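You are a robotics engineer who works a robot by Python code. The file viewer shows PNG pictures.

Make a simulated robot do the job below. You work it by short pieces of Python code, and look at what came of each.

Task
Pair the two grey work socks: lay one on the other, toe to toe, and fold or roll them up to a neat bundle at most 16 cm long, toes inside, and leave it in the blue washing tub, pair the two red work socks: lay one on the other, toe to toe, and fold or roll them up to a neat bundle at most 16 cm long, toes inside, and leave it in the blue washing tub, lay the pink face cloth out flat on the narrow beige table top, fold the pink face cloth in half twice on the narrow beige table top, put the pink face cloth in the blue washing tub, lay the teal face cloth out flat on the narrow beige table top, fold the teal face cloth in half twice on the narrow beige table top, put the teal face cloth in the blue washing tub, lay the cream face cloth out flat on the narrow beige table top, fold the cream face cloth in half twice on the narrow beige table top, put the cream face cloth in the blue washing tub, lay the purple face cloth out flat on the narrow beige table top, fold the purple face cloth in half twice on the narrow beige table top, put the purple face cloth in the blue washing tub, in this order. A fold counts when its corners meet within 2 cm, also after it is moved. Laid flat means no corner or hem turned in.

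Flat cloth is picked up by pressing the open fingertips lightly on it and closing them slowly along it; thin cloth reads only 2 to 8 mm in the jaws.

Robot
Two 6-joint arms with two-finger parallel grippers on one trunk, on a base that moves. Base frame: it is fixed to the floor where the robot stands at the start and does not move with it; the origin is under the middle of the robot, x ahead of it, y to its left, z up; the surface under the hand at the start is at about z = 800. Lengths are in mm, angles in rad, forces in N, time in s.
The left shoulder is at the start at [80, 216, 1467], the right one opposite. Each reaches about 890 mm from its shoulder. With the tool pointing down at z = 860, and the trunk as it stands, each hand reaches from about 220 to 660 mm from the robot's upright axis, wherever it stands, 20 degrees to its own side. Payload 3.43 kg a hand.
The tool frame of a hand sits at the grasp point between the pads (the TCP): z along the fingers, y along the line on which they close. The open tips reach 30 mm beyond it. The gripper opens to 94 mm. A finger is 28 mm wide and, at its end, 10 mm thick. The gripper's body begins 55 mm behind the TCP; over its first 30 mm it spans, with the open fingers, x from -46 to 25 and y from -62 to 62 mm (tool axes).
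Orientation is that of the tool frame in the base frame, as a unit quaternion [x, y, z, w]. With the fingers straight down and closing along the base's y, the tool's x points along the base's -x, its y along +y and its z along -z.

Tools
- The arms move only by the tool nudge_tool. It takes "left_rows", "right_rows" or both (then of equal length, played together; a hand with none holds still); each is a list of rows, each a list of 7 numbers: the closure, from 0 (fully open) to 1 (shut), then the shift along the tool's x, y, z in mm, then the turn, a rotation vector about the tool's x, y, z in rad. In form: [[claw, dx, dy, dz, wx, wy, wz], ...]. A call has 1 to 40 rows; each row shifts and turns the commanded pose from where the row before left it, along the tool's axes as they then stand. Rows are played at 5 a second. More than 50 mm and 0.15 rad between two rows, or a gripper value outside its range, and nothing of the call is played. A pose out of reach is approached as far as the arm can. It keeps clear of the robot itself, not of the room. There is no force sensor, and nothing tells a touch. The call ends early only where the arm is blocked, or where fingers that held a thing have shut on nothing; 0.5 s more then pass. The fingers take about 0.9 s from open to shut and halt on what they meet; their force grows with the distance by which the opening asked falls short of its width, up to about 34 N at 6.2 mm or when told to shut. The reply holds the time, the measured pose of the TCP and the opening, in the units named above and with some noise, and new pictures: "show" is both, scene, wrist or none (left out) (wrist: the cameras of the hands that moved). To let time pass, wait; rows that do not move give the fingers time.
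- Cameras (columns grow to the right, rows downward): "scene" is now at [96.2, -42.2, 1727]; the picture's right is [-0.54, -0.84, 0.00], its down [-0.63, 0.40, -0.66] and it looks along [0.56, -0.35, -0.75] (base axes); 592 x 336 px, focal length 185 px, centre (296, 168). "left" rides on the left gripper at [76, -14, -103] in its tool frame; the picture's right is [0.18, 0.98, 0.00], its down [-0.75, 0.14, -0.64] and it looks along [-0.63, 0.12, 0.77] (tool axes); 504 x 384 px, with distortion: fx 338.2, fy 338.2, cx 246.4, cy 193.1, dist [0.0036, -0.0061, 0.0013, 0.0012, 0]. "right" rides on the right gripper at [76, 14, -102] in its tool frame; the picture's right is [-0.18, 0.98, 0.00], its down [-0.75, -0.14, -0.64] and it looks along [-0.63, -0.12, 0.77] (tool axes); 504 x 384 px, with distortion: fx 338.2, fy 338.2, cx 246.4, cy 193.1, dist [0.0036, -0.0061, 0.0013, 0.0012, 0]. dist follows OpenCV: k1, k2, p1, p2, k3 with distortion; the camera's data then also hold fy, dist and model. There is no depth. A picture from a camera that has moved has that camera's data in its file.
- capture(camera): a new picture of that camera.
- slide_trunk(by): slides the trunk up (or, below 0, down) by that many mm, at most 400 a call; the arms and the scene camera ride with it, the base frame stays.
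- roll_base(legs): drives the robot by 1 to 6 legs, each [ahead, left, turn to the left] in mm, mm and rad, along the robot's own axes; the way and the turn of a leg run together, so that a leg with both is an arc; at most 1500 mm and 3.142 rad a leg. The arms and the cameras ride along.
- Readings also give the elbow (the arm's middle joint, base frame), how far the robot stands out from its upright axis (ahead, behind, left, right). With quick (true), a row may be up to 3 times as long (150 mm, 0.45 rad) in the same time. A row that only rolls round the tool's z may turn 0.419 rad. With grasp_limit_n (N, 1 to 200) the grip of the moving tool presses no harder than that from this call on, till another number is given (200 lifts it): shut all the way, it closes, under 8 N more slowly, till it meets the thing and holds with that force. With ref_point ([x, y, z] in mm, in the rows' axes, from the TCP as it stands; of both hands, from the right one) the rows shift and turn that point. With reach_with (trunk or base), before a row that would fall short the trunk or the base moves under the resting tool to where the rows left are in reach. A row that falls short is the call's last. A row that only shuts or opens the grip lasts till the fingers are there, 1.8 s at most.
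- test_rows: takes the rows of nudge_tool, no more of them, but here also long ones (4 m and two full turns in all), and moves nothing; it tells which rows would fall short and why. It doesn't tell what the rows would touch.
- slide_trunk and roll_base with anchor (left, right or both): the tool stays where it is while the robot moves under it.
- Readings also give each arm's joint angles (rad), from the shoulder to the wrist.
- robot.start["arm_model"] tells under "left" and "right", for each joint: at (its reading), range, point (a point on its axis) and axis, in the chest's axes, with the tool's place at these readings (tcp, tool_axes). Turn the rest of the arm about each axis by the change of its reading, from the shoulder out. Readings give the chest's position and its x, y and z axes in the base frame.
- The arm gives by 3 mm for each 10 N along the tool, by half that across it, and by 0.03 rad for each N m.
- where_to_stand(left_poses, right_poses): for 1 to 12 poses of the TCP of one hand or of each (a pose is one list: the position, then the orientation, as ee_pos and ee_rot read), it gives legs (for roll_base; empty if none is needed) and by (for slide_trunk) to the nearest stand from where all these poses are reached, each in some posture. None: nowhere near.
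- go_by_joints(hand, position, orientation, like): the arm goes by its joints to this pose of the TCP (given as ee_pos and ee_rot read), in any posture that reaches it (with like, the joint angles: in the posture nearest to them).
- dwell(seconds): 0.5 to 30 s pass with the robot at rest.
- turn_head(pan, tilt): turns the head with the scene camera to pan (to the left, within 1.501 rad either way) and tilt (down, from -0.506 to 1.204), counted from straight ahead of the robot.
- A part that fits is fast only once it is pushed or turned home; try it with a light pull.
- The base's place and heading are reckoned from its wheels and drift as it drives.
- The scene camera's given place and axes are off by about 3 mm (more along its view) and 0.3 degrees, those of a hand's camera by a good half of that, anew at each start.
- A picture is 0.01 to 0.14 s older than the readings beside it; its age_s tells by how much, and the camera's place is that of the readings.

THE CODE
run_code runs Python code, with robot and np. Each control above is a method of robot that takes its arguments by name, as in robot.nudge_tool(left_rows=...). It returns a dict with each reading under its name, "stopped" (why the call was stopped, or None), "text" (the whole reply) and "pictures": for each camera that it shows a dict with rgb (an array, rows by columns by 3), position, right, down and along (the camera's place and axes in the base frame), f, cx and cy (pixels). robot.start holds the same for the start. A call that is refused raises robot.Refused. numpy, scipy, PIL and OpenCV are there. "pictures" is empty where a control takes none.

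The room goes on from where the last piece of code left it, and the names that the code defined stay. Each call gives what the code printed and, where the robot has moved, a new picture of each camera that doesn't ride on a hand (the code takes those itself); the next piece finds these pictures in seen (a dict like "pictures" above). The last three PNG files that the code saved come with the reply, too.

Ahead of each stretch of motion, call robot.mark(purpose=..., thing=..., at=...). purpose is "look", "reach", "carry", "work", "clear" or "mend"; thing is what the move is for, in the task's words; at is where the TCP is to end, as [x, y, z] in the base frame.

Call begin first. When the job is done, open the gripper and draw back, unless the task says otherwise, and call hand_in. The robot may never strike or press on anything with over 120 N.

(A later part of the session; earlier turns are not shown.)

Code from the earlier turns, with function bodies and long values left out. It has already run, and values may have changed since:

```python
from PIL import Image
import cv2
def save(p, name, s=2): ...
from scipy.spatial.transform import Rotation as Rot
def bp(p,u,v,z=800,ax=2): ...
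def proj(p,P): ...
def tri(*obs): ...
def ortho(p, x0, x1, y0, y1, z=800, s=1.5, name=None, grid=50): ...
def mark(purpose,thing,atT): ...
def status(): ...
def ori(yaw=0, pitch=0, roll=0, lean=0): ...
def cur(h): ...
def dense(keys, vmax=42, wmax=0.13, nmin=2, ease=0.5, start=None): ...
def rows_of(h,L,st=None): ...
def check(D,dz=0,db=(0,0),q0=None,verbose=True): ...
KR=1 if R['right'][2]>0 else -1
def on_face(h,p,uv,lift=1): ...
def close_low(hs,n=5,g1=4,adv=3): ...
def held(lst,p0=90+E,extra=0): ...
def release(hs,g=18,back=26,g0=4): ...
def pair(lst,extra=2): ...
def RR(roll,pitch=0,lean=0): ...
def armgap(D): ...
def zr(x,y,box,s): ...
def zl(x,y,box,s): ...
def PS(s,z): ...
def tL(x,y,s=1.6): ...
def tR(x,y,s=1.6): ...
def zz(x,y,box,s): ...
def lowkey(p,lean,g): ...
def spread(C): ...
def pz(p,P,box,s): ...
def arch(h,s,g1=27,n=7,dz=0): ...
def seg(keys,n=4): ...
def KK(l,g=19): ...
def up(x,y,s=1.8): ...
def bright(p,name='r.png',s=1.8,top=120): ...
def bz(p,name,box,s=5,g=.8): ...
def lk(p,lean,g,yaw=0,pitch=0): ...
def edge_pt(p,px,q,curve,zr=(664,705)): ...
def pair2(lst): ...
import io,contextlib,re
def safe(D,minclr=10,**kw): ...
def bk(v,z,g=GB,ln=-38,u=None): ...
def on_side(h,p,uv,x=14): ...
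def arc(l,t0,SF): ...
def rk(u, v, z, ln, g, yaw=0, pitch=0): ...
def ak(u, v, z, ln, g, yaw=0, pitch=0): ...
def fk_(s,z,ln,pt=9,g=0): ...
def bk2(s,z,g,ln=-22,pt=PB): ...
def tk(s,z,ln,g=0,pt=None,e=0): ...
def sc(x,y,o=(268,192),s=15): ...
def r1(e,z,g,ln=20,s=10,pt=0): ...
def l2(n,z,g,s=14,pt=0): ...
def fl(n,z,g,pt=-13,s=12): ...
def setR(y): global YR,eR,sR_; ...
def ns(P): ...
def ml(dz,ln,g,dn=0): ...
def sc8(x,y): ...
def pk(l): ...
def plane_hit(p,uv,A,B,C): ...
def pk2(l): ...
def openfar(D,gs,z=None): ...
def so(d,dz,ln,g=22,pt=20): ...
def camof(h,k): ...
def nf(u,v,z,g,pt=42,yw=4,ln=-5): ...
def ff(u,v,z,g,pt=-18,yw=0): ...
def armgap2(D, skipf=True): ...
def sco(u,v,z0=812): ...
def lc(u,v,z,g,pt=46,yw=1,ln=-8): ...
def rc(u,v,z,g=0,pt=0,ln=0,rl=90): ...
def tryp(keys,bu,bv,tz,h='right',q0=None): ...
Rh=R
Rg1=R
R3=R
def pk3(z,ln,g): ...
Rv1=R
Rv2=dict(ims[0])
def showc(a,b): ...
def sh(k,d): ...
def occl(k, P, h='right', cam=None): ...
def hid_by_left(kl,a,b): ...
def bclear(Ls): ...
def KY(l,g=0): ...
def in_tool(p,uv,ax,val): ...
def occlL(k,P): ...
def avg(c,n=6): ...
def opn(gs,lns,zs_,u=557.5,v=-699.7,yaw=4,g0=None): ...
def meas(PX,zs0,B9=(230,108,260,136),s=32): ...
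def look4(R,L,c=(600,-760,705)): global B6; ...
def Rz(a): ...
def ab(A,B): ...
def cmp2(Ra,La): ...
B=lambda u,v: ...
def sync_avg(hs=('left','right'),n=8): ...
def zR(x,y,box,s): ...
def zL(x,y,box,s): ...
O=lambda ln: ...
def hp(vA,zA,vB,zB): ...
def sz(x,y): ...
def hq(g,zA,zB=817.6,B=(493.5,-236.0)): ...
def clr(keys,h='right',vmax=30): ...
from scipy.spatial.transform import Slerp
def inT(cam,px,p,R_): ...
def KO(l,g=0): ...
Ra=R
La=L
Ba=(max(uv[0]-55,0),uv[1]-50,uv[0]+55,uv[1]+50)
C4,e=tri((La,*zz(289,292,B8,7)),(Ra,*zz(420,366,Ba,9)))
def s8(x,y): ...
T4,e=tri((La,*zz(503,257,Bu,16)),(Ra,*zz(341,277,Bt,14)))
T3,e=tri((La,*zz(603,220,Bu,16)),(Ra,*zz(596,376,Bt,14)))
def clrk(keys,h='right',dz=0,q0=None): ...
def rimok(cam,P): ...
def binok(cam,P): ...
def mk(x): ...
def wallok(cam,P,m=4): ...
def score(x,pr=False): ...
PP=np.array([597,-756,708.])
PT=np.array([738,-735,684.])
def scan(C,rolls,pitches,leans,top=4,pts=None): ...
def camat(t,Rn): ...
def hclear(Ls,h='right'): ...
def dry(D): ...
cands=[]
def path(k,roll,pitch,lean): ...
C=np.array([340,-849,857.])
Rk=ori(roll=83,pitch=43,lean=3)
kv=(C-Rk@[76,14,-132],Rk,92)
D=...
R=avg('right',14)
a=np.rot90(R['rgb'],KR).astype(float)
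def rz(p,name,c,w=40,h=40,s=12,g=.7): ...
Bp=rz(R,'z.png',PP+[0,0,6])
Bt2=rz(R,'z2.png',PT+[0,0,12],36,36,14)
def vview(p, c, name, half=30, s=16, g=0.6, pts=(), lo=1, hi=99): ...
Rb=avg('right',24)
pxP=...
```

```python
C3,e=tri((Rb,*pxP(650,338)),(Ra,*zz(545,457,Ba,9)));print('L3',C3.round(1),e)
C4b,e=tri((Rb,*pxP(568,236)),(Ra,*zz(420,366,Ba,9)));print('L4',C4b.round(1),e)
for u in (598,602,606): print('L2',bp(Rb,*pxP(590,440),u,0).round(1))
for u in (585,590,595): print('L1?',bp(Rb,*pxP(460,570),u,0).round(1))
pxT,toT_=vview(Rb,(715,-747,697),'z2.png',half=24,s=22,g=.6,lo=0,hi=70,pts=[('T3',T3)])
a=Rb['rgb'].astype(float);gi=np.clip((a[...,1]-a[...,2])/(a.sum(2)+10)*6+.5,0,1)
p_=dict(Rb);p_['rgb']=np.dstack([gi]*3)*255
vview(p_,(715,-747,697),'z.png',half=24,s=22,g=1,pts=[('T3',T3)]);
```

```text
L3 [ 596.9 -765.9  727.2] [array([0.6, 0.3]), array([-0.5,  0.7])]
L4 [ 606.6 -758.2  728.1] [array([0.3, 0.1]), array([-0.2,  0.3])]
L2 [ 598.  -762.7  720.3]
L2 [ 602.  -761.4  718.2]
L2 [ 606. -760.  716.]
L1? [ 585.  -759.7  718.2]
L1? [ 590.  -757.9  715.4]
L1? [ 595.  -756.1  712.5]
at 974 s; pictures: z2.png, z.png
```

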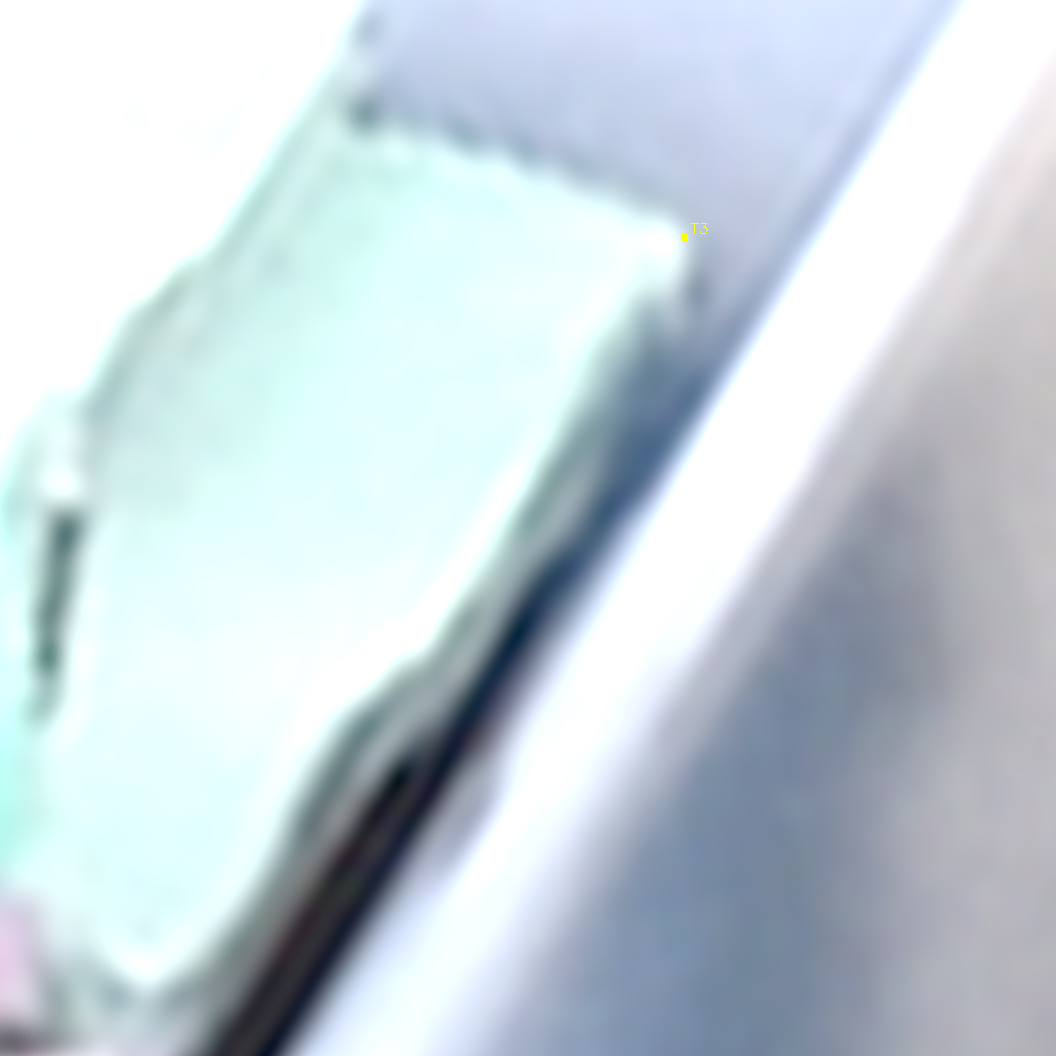

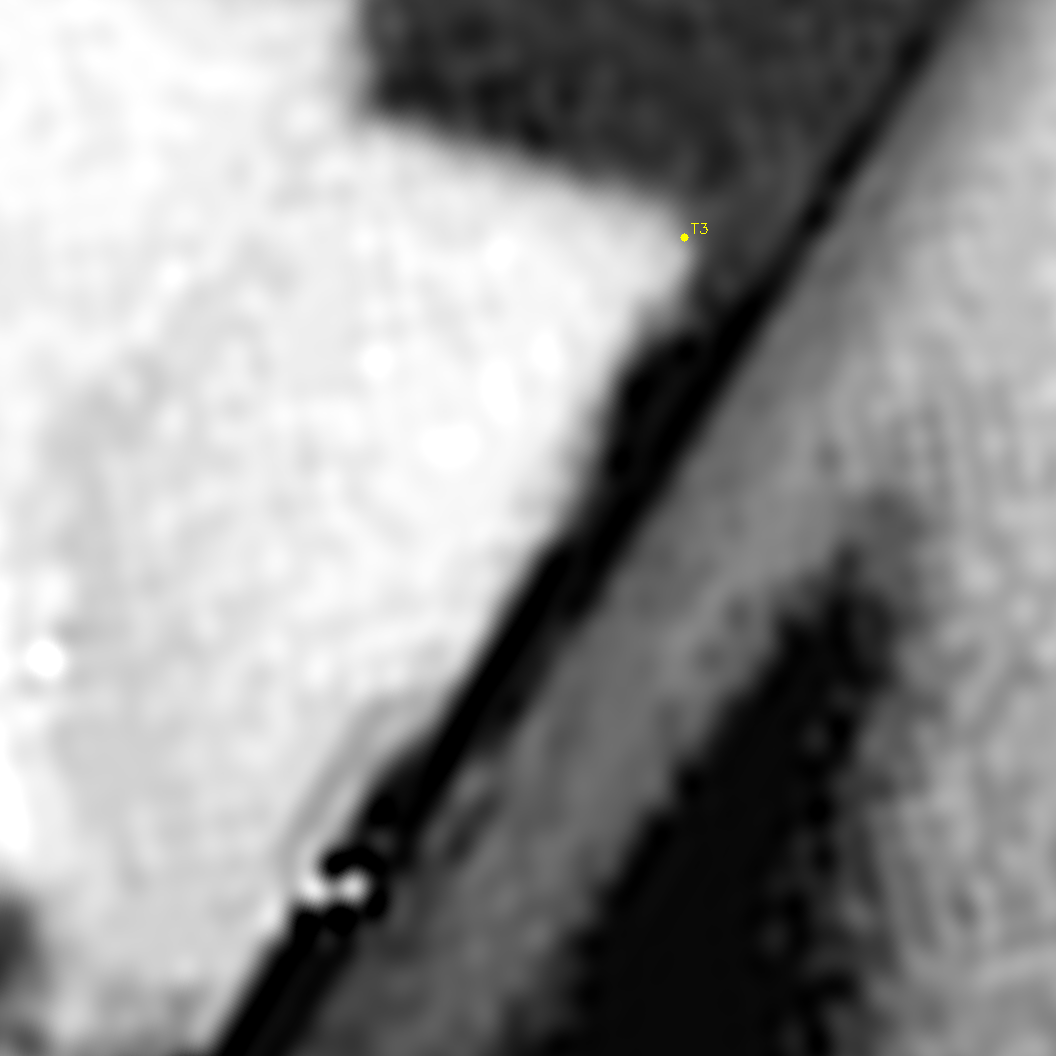

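```python
import linecache
ks=sorted([k for k in linecache.cache if re.fullmatch(r'code\d+',k)],key=lambda k:int(k[4:]))
print(len(ks),ks[:3],ks[-3:])
idx=[int(k[4:]) for k in ks if 'teal' in ''.join(linecache.cache[k][2])]
print(idx)
cr=[int(k[4:]) for k in ks if 'cream face' in ''.join(linecache.cache[k][2])];print(cr[:5])
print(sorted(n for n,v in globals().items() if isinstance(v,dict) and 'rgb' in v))
```

```text
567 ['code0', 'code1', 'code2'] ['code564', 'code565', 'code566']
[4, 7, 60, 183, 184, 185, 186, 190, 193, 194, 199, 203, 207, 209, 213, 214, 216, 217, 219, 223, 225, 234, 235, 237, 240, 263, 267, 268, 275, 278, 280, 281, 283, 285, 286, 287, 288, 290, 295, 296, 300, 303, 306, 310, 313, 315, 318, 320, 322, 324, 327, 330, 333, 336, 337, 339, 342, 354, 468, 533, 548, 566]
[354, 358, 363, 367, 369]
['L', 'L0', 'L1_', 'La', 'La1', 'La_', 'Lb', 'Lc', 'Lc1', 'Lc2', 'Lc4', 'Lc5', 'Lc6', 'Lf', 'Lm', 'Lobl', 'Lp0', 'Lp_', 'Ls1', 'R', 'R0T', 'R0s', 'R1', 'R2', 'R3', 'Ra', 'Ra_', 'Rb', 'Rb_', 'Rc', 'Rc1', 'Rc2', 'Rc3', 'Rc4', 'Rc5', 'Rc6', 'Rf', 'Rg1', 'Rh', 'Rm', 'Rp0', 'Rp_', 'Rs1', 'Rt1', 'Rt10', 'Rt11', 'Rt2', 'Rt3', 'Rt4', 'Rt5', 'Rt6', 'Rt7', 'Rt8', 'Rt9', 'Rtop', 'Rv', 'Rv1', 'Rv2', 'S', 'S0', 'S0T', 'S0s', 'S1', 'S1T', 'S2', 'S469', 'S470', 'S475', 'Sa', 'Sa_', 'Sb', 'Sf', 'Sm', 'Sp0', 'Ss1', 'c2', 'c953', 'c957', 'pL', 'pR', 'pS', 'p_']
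at 974 s; pictures: none, as the robot has not moved
```

```python
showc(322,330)
a=Rv2['rgb'][::-1,::-1].astype(float);save((255*np.clip(a/np.percentile(a,97),0,1)**.6).astype(np.uint8),'h.png',2)
print(Rv2['position'].round())
vview(Rv2,(715,-748,695),'z.png',half=55,s=10,g=.55,lo=0,hi=90);
```

```text
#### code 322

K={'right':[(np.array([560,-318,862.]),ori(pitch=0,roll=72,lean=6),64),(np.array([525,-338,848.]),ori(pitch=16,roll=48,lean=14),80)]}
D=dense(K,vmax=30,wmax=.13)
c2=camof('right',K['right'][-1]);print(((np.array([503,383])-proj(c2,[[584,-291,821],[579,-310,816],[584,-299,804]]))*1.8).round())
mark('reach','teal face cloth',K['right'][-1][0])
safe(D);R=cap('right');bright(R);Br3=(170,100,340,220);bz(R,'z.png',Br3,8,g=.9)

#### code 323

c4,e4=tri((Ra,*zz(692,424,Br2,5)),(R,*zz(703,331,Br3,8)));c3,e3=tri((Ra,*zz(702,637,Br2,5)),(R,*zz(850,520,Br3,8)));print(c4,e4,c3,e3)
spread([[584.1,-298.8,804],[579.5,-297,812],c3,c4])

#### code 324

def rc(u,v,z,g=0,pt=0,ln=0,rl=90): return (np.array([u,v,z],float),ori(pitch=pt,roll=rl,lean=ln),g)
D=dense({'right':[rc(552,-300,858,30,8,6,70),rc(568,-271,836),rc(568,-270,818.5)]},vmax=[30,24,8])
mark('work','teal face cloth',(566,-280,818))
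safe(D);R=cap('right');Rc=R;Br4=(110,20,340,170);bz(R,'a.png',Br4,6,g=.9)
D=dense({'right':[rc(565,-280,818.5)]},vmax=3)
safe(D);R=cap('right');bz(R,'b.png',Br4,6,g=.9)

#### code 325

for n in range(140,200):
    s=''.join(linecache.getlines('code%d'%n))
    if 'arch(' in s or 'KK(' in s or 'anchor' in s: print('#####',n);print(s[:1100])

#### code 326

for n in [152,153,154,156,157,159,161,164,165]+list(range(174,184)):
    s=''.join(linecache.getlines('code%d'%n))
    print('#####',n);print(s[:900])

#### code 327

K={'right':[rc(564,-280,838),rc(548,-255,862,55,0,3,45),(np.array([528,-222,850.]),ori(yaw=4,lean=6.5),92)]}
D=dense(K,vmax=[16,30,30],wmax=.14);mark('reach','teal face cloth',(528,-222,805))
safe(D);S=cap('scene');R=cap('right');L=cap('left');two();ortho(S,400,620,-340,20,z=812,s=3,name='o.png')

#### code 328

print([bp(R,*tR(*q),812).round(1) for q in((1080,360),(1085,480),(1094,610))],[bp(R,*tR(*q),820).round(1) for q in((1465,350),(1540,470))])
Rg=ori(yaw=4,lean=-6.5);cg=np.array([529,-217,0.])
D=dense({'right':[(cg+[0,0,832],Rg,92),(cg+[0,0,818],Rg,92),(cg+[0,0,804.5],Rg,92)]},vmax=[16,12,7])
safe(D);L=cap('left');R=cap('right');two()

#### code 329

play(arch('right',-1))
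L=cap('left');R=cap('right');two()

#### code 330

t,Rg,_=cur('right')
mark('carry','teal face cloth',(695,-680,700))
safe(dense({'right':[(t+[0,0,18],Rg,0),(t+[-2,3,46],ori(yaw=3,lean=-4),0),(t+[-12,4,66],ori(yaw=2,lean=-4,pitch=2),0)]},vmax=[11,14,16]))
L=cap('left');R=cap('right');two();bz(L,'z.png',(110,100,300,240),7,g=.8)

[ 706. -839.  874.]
at 974 s; pictures: h.png, z.png
```

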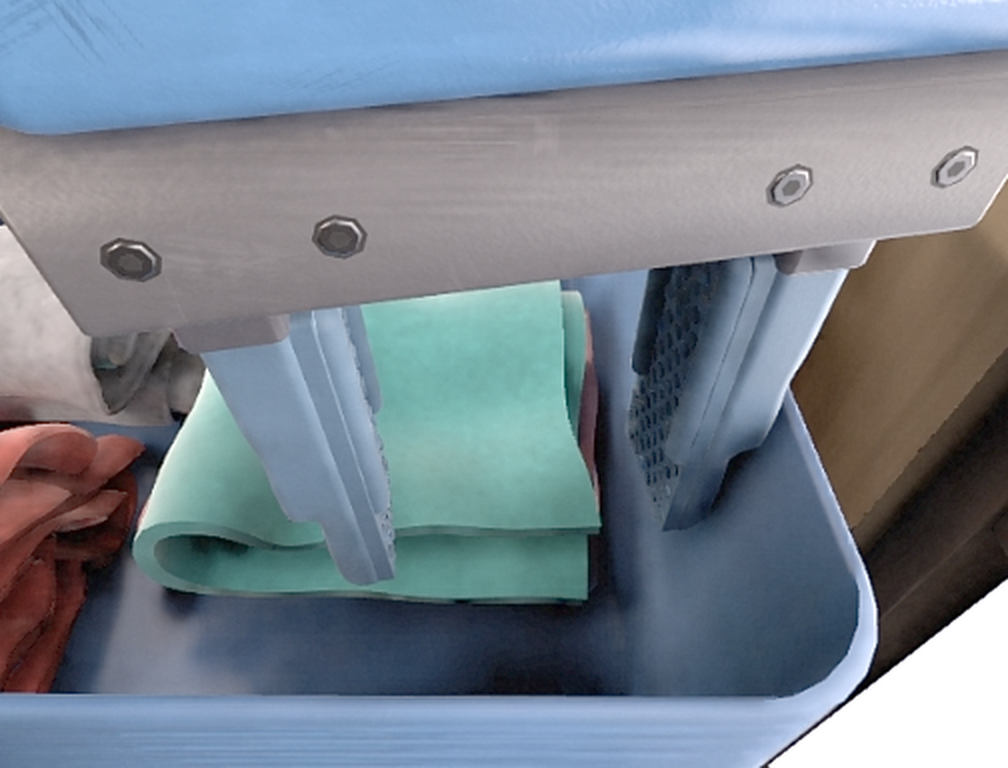

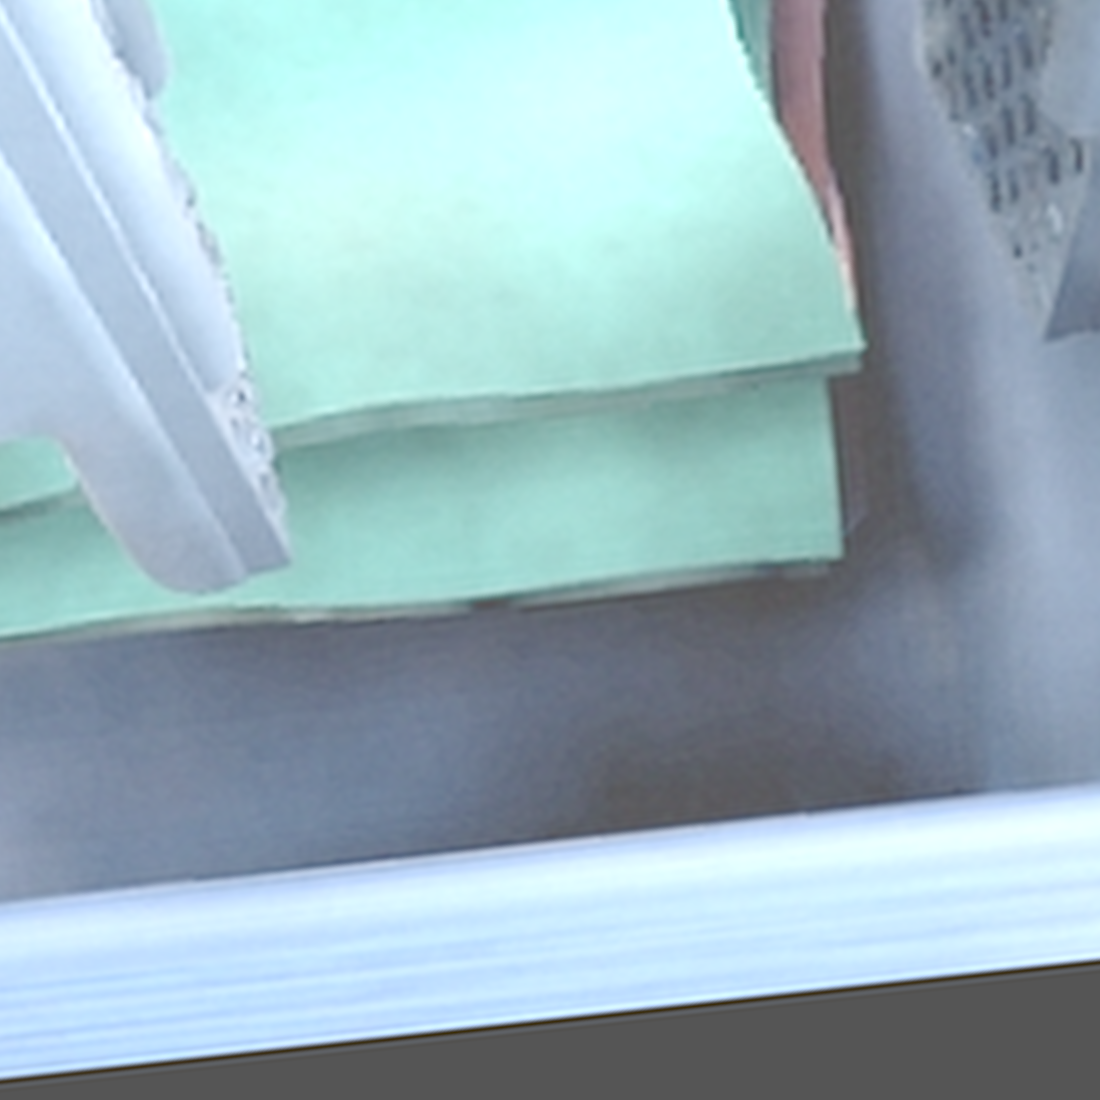

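```python
print(Rv1['position'].round(),R3['position'].round(),Rg1['position'].round(),Rh['position'].round())
a=Rv1['rgb'][::-1,::-1].astype(float);save((255*np.clip(a/np.percentile(a,97),0,1)**.6).astype(np.uint8),'h.png',2)
ortho(Rv1,700,780,-780,-640,z=700,s=8,name='z.png',grid=20)
a=np.array(Image.open('z.png')).astype(float);Image.fromarray((255*np.clip(a/np.percentile(a,90),0,1)**.7).astype(np.uint8)).save('z.png')
a=Rh['rgb'][::-1,::-1].astype(float);b=Rg1['rgb'][::-1,::-1].astype(float);a=np.hstack([a,b]);save((255*np.clip(a/np.percentile(a,97),0,1)**.6).astype(np.uint8),'z2.png',1.7)
```

```text
[ 726. -775.  886.] [ 624. -686.  870.] [ 613. -658.  872.] [ 621. -613.  828.]
at 974 s; pictures: h.png, z.png, z2.png
```

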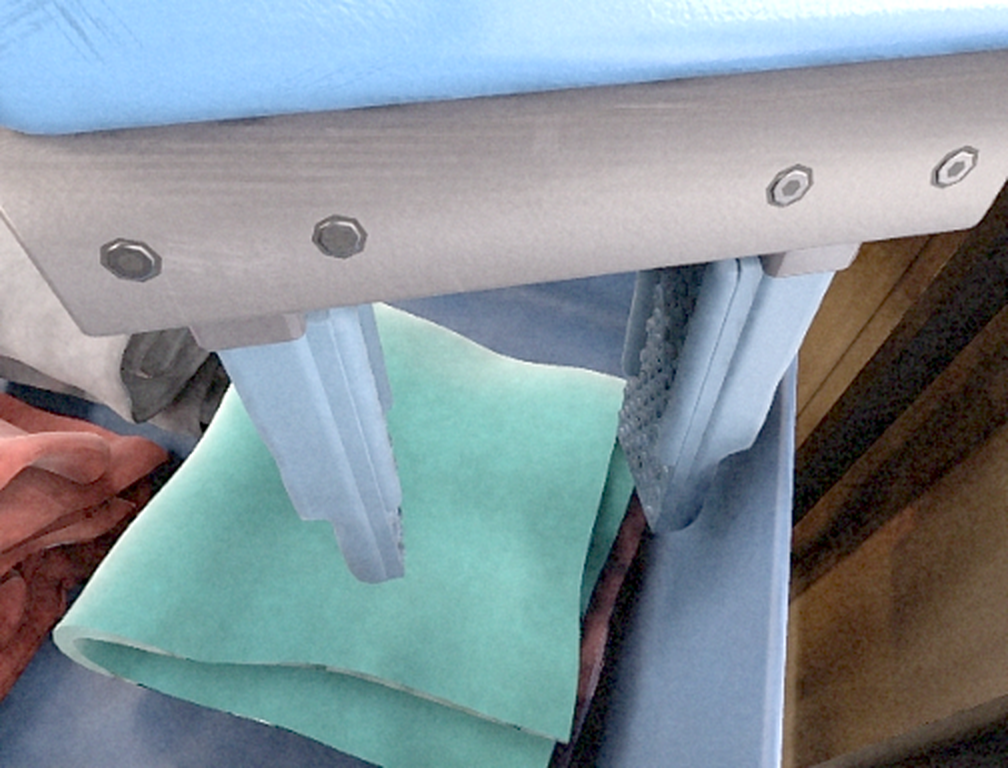

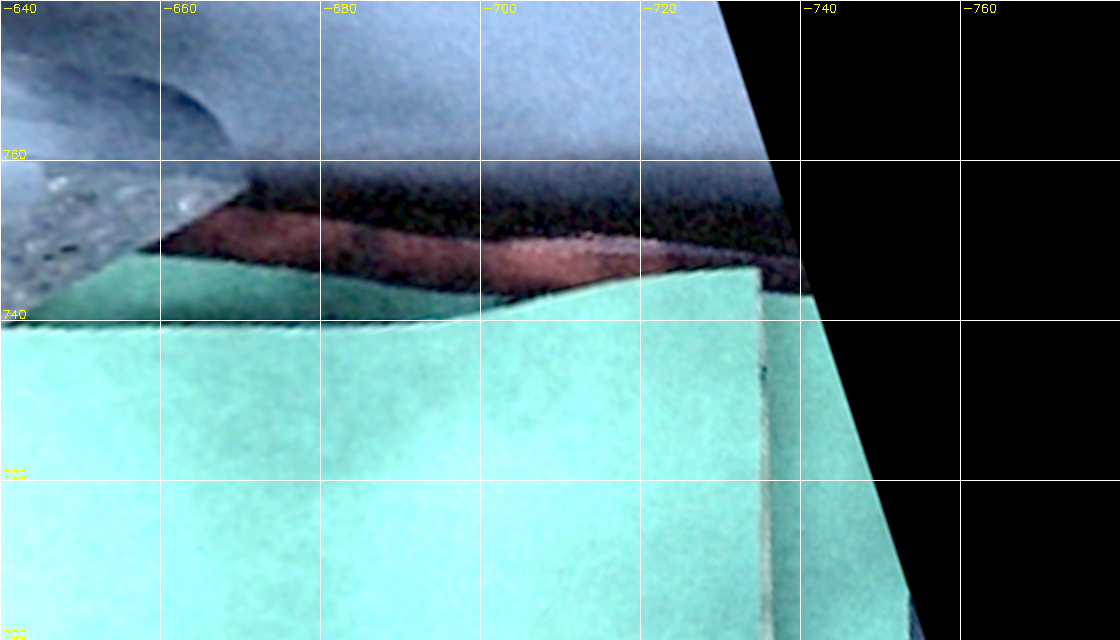

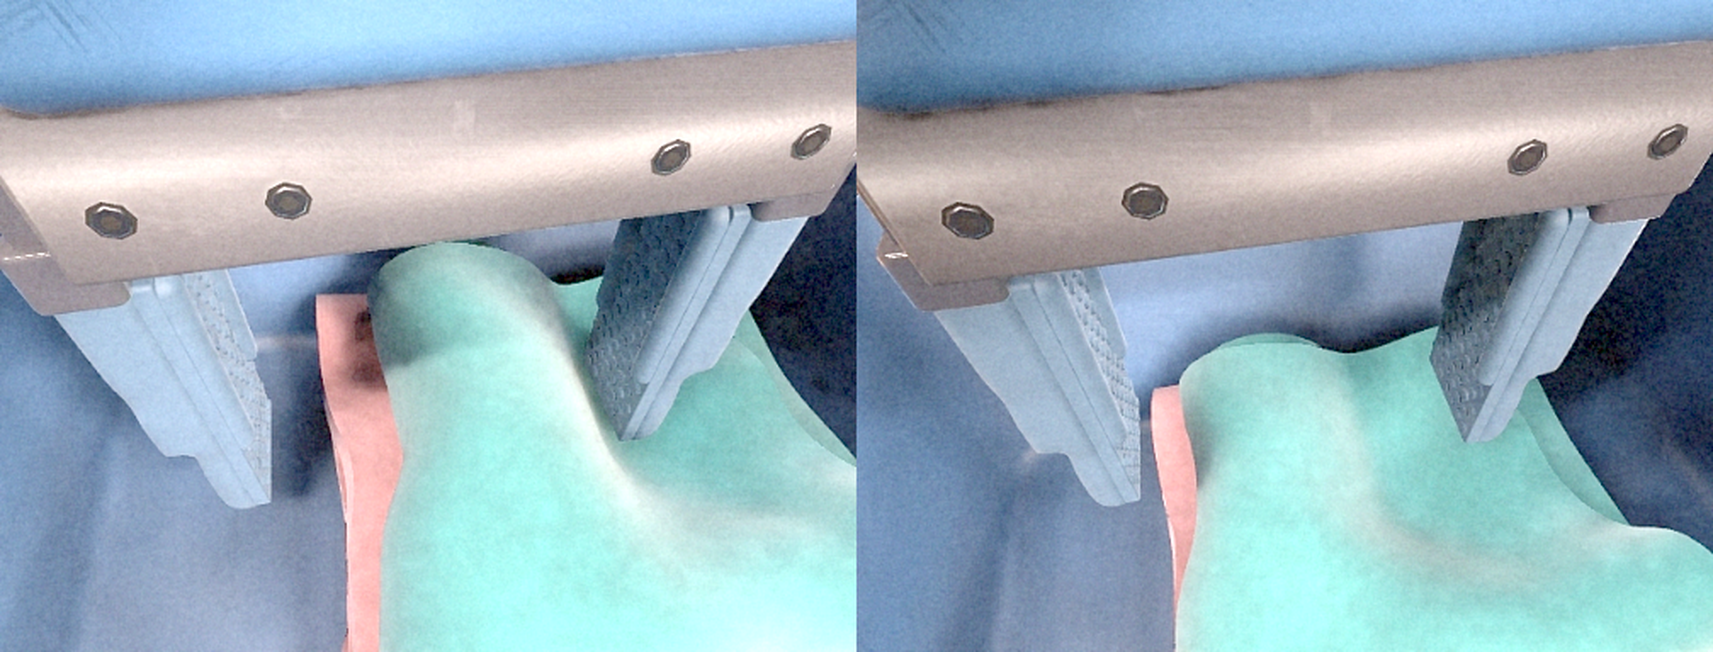

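```python
ims=[]
for nm,p in (('Rh',Rh),('Rg1',Rg1),('R3',R3),('Rv2',Rv2)):
    im=ortho(p,600,770,-790,-590,z=700,s=3.4,grid=20).astype(float);im=(255*np.clip(im/np.percentile(im,93),0,1)**.7).astype(np.uint8);cv2.putText(im,nm,(300,570),0,.8,(255,0,0),2);ims.append(im)
Image.fromarray(np.vstack([np.hstack(ims[:2]),np.hstack(ims[2:])])).save('z.png')
```

```text
at 974 s; pictures: z.png
```

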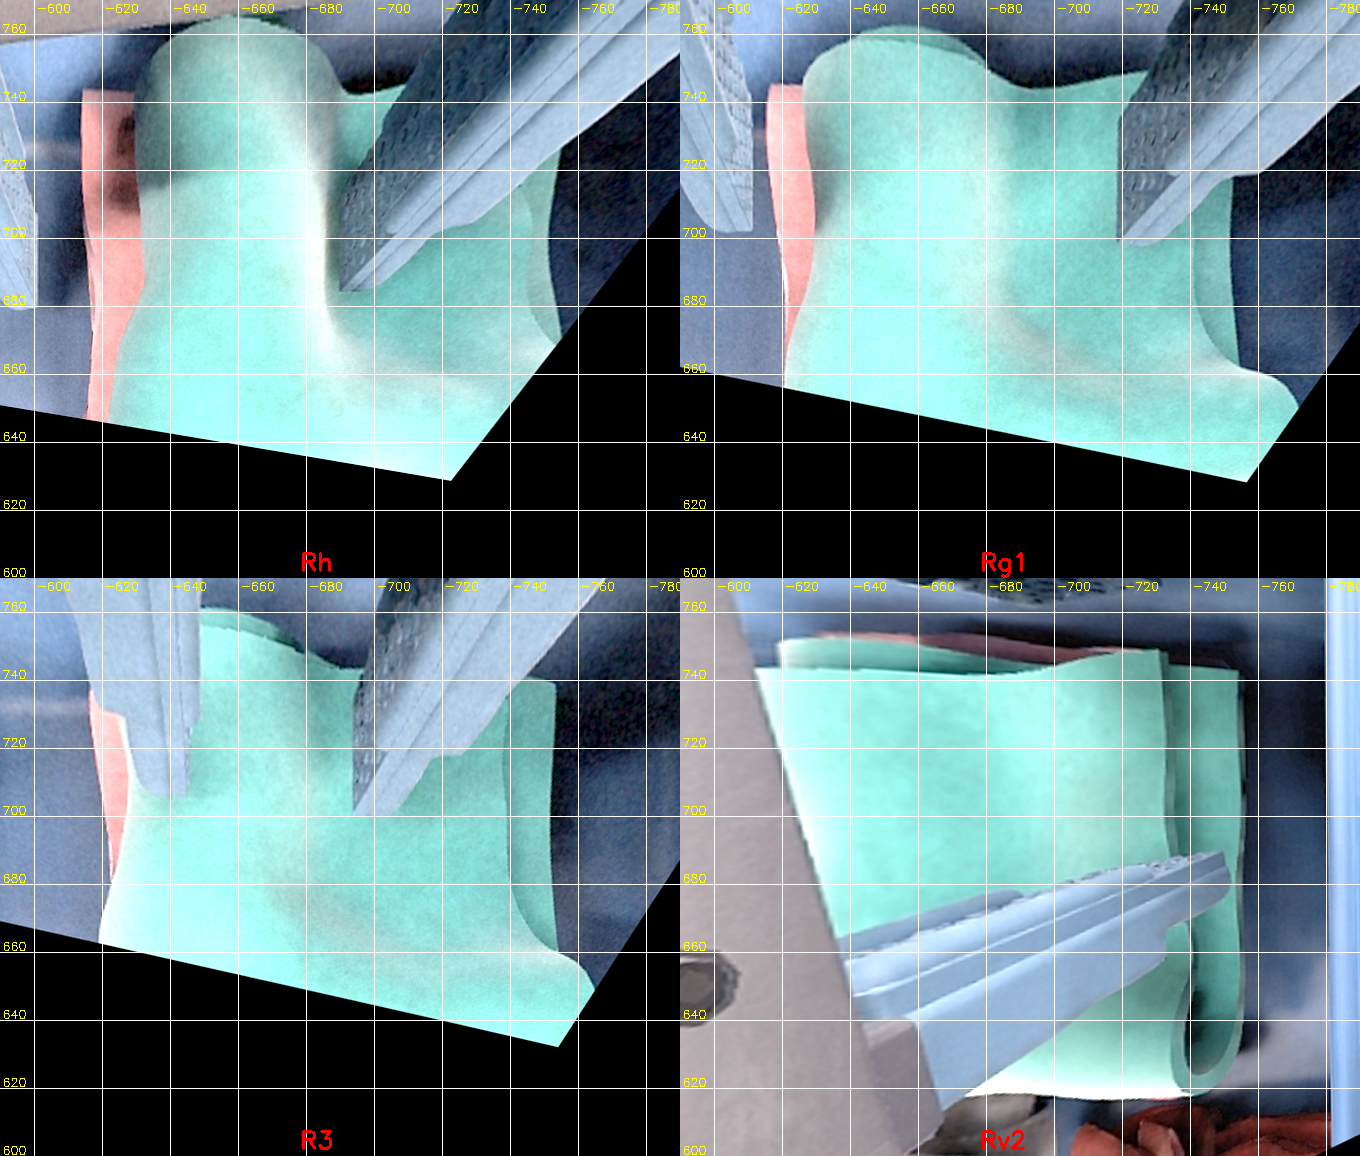

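```python
t0,R0l,g0=cur('left');Rend=ori(yaw=-40,pitch=35);sl=Slerp([0,1],Rot.from_matrix([R0l,Rend]))
KL_=[(np.array(p,float),sl(a).as_matrix(),92) for p,a in (((612,-458,920),.15),((550,-395,938),.55),((480,-340,955),1))]
KR_=[(np.array([428,-752,815.]),ori(pitch=42,roll=80,lean=2),92),(np.array([398,-705,855.]),ori(pitch=37,roll=76,lean=0),92),(np.array([368,-655,880.]),ori(pitch=32,roll=72),92)]
D=dense({'left':KL_,'right':KR_},vmax=32)
print([hclear([k])[:2] for k in D['right']]);print(dry(D)[:300]);check(D)
```

```text
[(33, 'bin'), (48, 'tubF'), (60, 'tubF'), (73, 'tubF'), (85, 'tubF'), (97, 'tubF'), (108, 'tubF'), (101, 'post'), (92, 'post'), (88, 'post')]
every row is in reach
left 10 rows; ik err max 0.0 @ 0 clear (78, 'post2', 24) @ 0 dq 0.24 
  qmin [-0.23 -0.09  0.    0.92  0.37 -1.71 -1.51] qmax [-0.02  0.72  0.    2.17  0.47 -1.58 -0.58]
right 10 rows; ik err max 0.0 @ 3 clear (32, 'bin', 26) @ 0 dq 0.13 
  qmin [-0.15 -0.53  0.    1.81 -0.08 -1.2  -2.04] qmax [ 0.43 -0.35  0.    2.28  0.44 -0.82 -1.1 ]
at 974 s; pictures: scene
```

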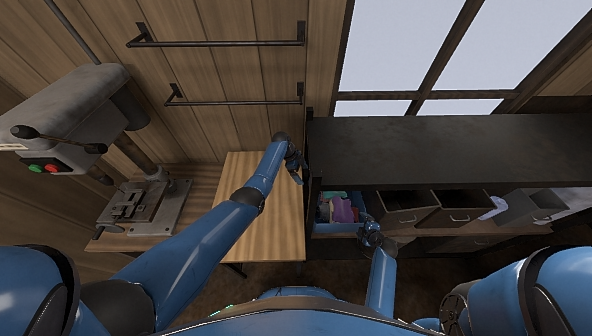

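```python
Lz=avg('left',8)
print('change since laying',np.abs(Lz['rgb'][60:135,130:400].astype(float)-La['rgb'][60:135,130:400]).mean())
bz(Lz,'z.png',(100,30,430,190),4,g=.7)
mark('clear','purple face cloth',(352,-655,905))
safe(D,minclr=15)
status()
R=avg('right',6);S=avg('scene',6)
a=np.rot90(R['rgb'],KR).astype(float);save(np.ascontiguousarray((255*np.clip(a/np.percentile(a,97),0,1)**.7).astype(np.uint8)),'h.png',2.2)
a=S['rgb'][175:250,295:395].astype(float);a=(255*np.clip(a/np.percentile(a,98),0,1)**.7).astype(np.uint8)
Image.fromarray(a).resize((1000,750),Image.BICUBIC).save('z2.png')
```

```text
change since laying 4.738650205761317
left 10 rows; ik err max 0.0 @ 0 clear (78, 'post2', 24) @ 0 dq 0.24 
  qmin [-0.23 -0.09  0.    0.92  0.37 -1.71 -1.51] qmax [-0.02  0.72  0.    2.17  0.47 -1.58 -0.58]
right 10 rows; ik err max 0.0 @ 3 clear (32, 'bin', 26) @ 0 dq 0.13 
  qmin [-0.15 -0.53  0.    1.81 -0.08 -1.2  -2.04] qmax [ 0.43 -0.35  0.    2.28  0.44 -0.82 -1.1 ]
armgap (245, 9)
left tip [ 480.2 -338.4  954.8] err [ 0.2  1.6 -0.3] 0.004 gap 90.4 t 976.3
right tip [ 367.9 -654.3  880.2] err [-0.1  0.8  0.2] 0.005 gap 89.6 t 976.3
t 976.3 base [  -4. -460.] 0.0 chest z 1390.1
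left [ 467.  -327.3  979.3] z [ 0.44 -0.37 -0.82] y [ 0.64  0.77 -0.  ] gap 90.4 q [-0.01, -0.094, 0.0, 2.171, 0.375, -1.576, -0.586] elb [  80. -248. 1026.]
right [ 352.  -654.2  905.6] z [ 0.53 -0.   -0.85] y [-0.8   0.31 -0.51] gap 89.6 q [-0.157, -0.532, 0.0, 2.283, -0.093, -1.196, -1.089] elb [ -73. -703. 1059.]
at 976 s; pictures: scene, z.png, h.png, z2.png
```

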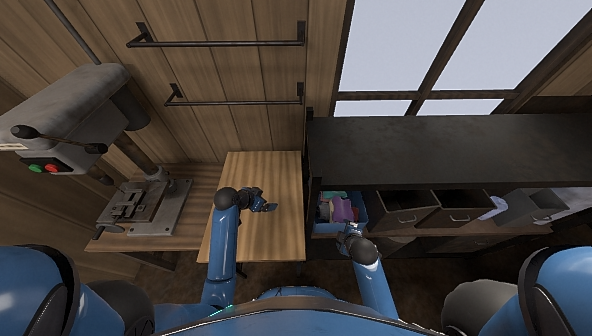

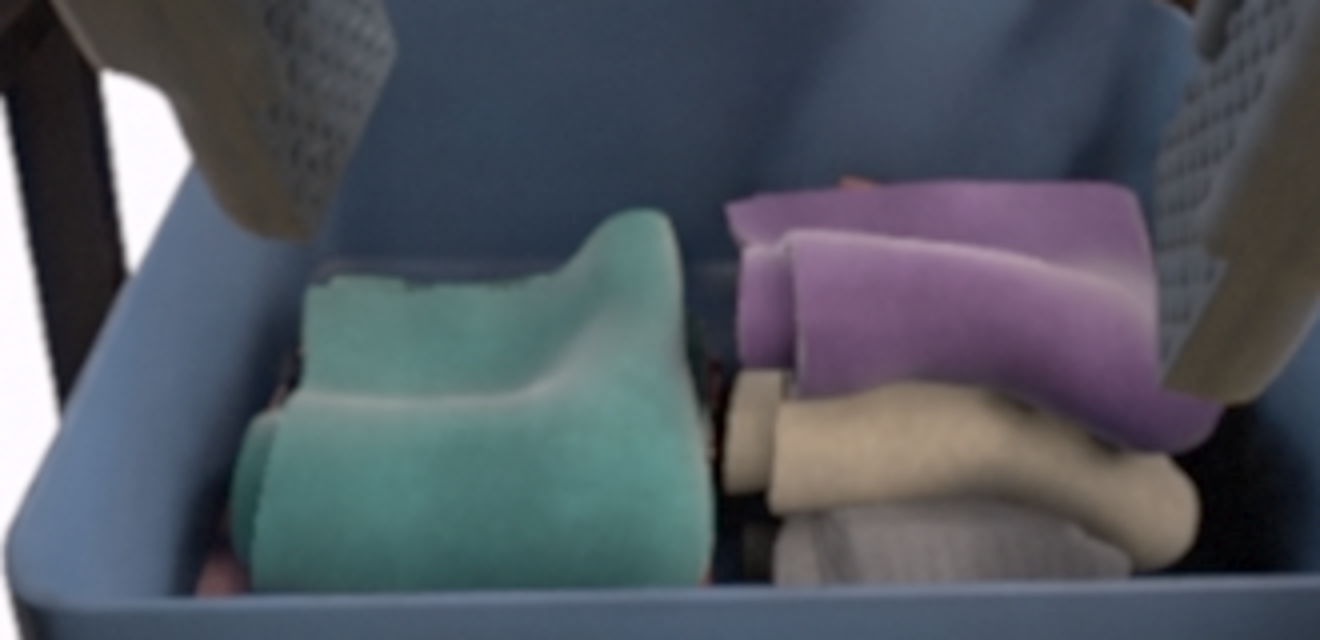

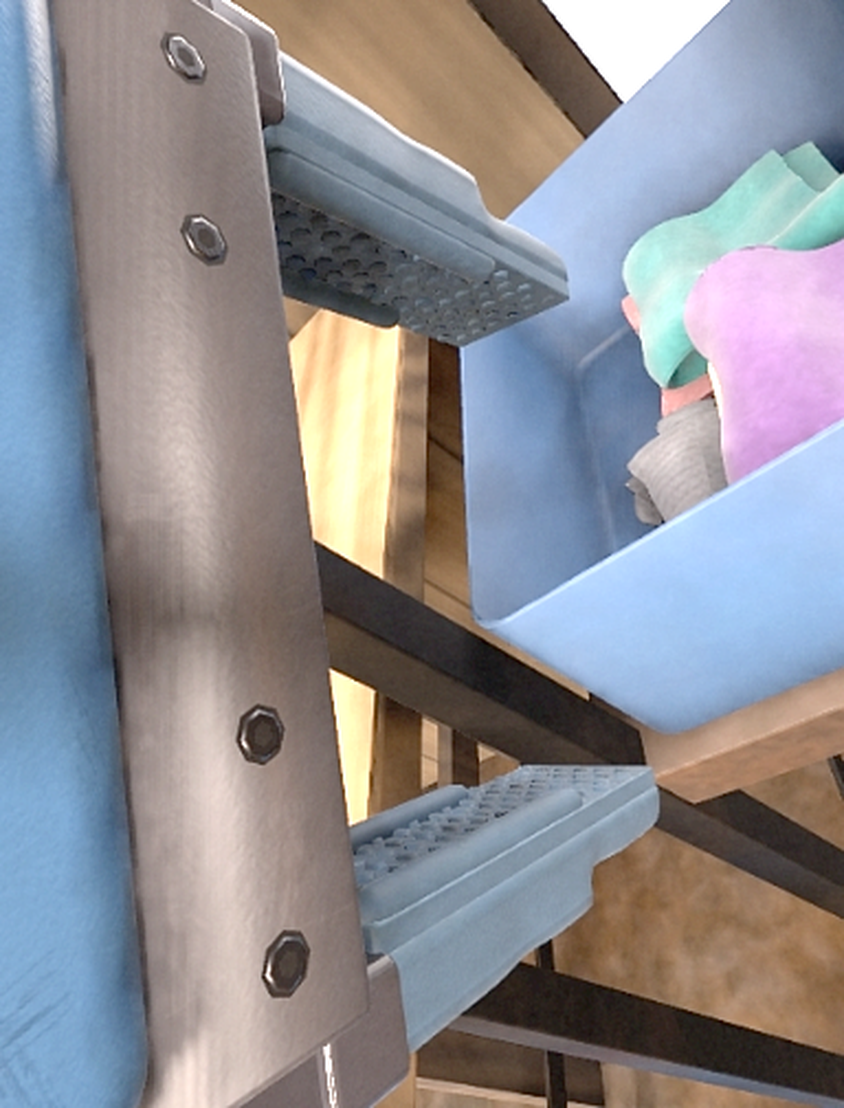

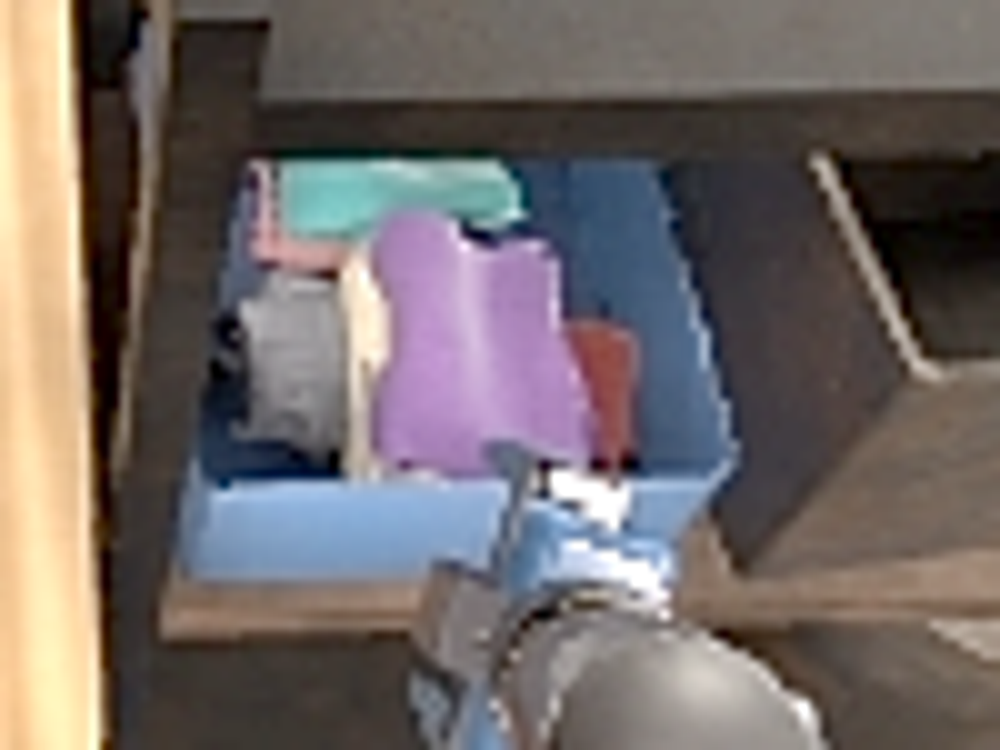

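Request:
hand_in()

```text
Handed in.
```

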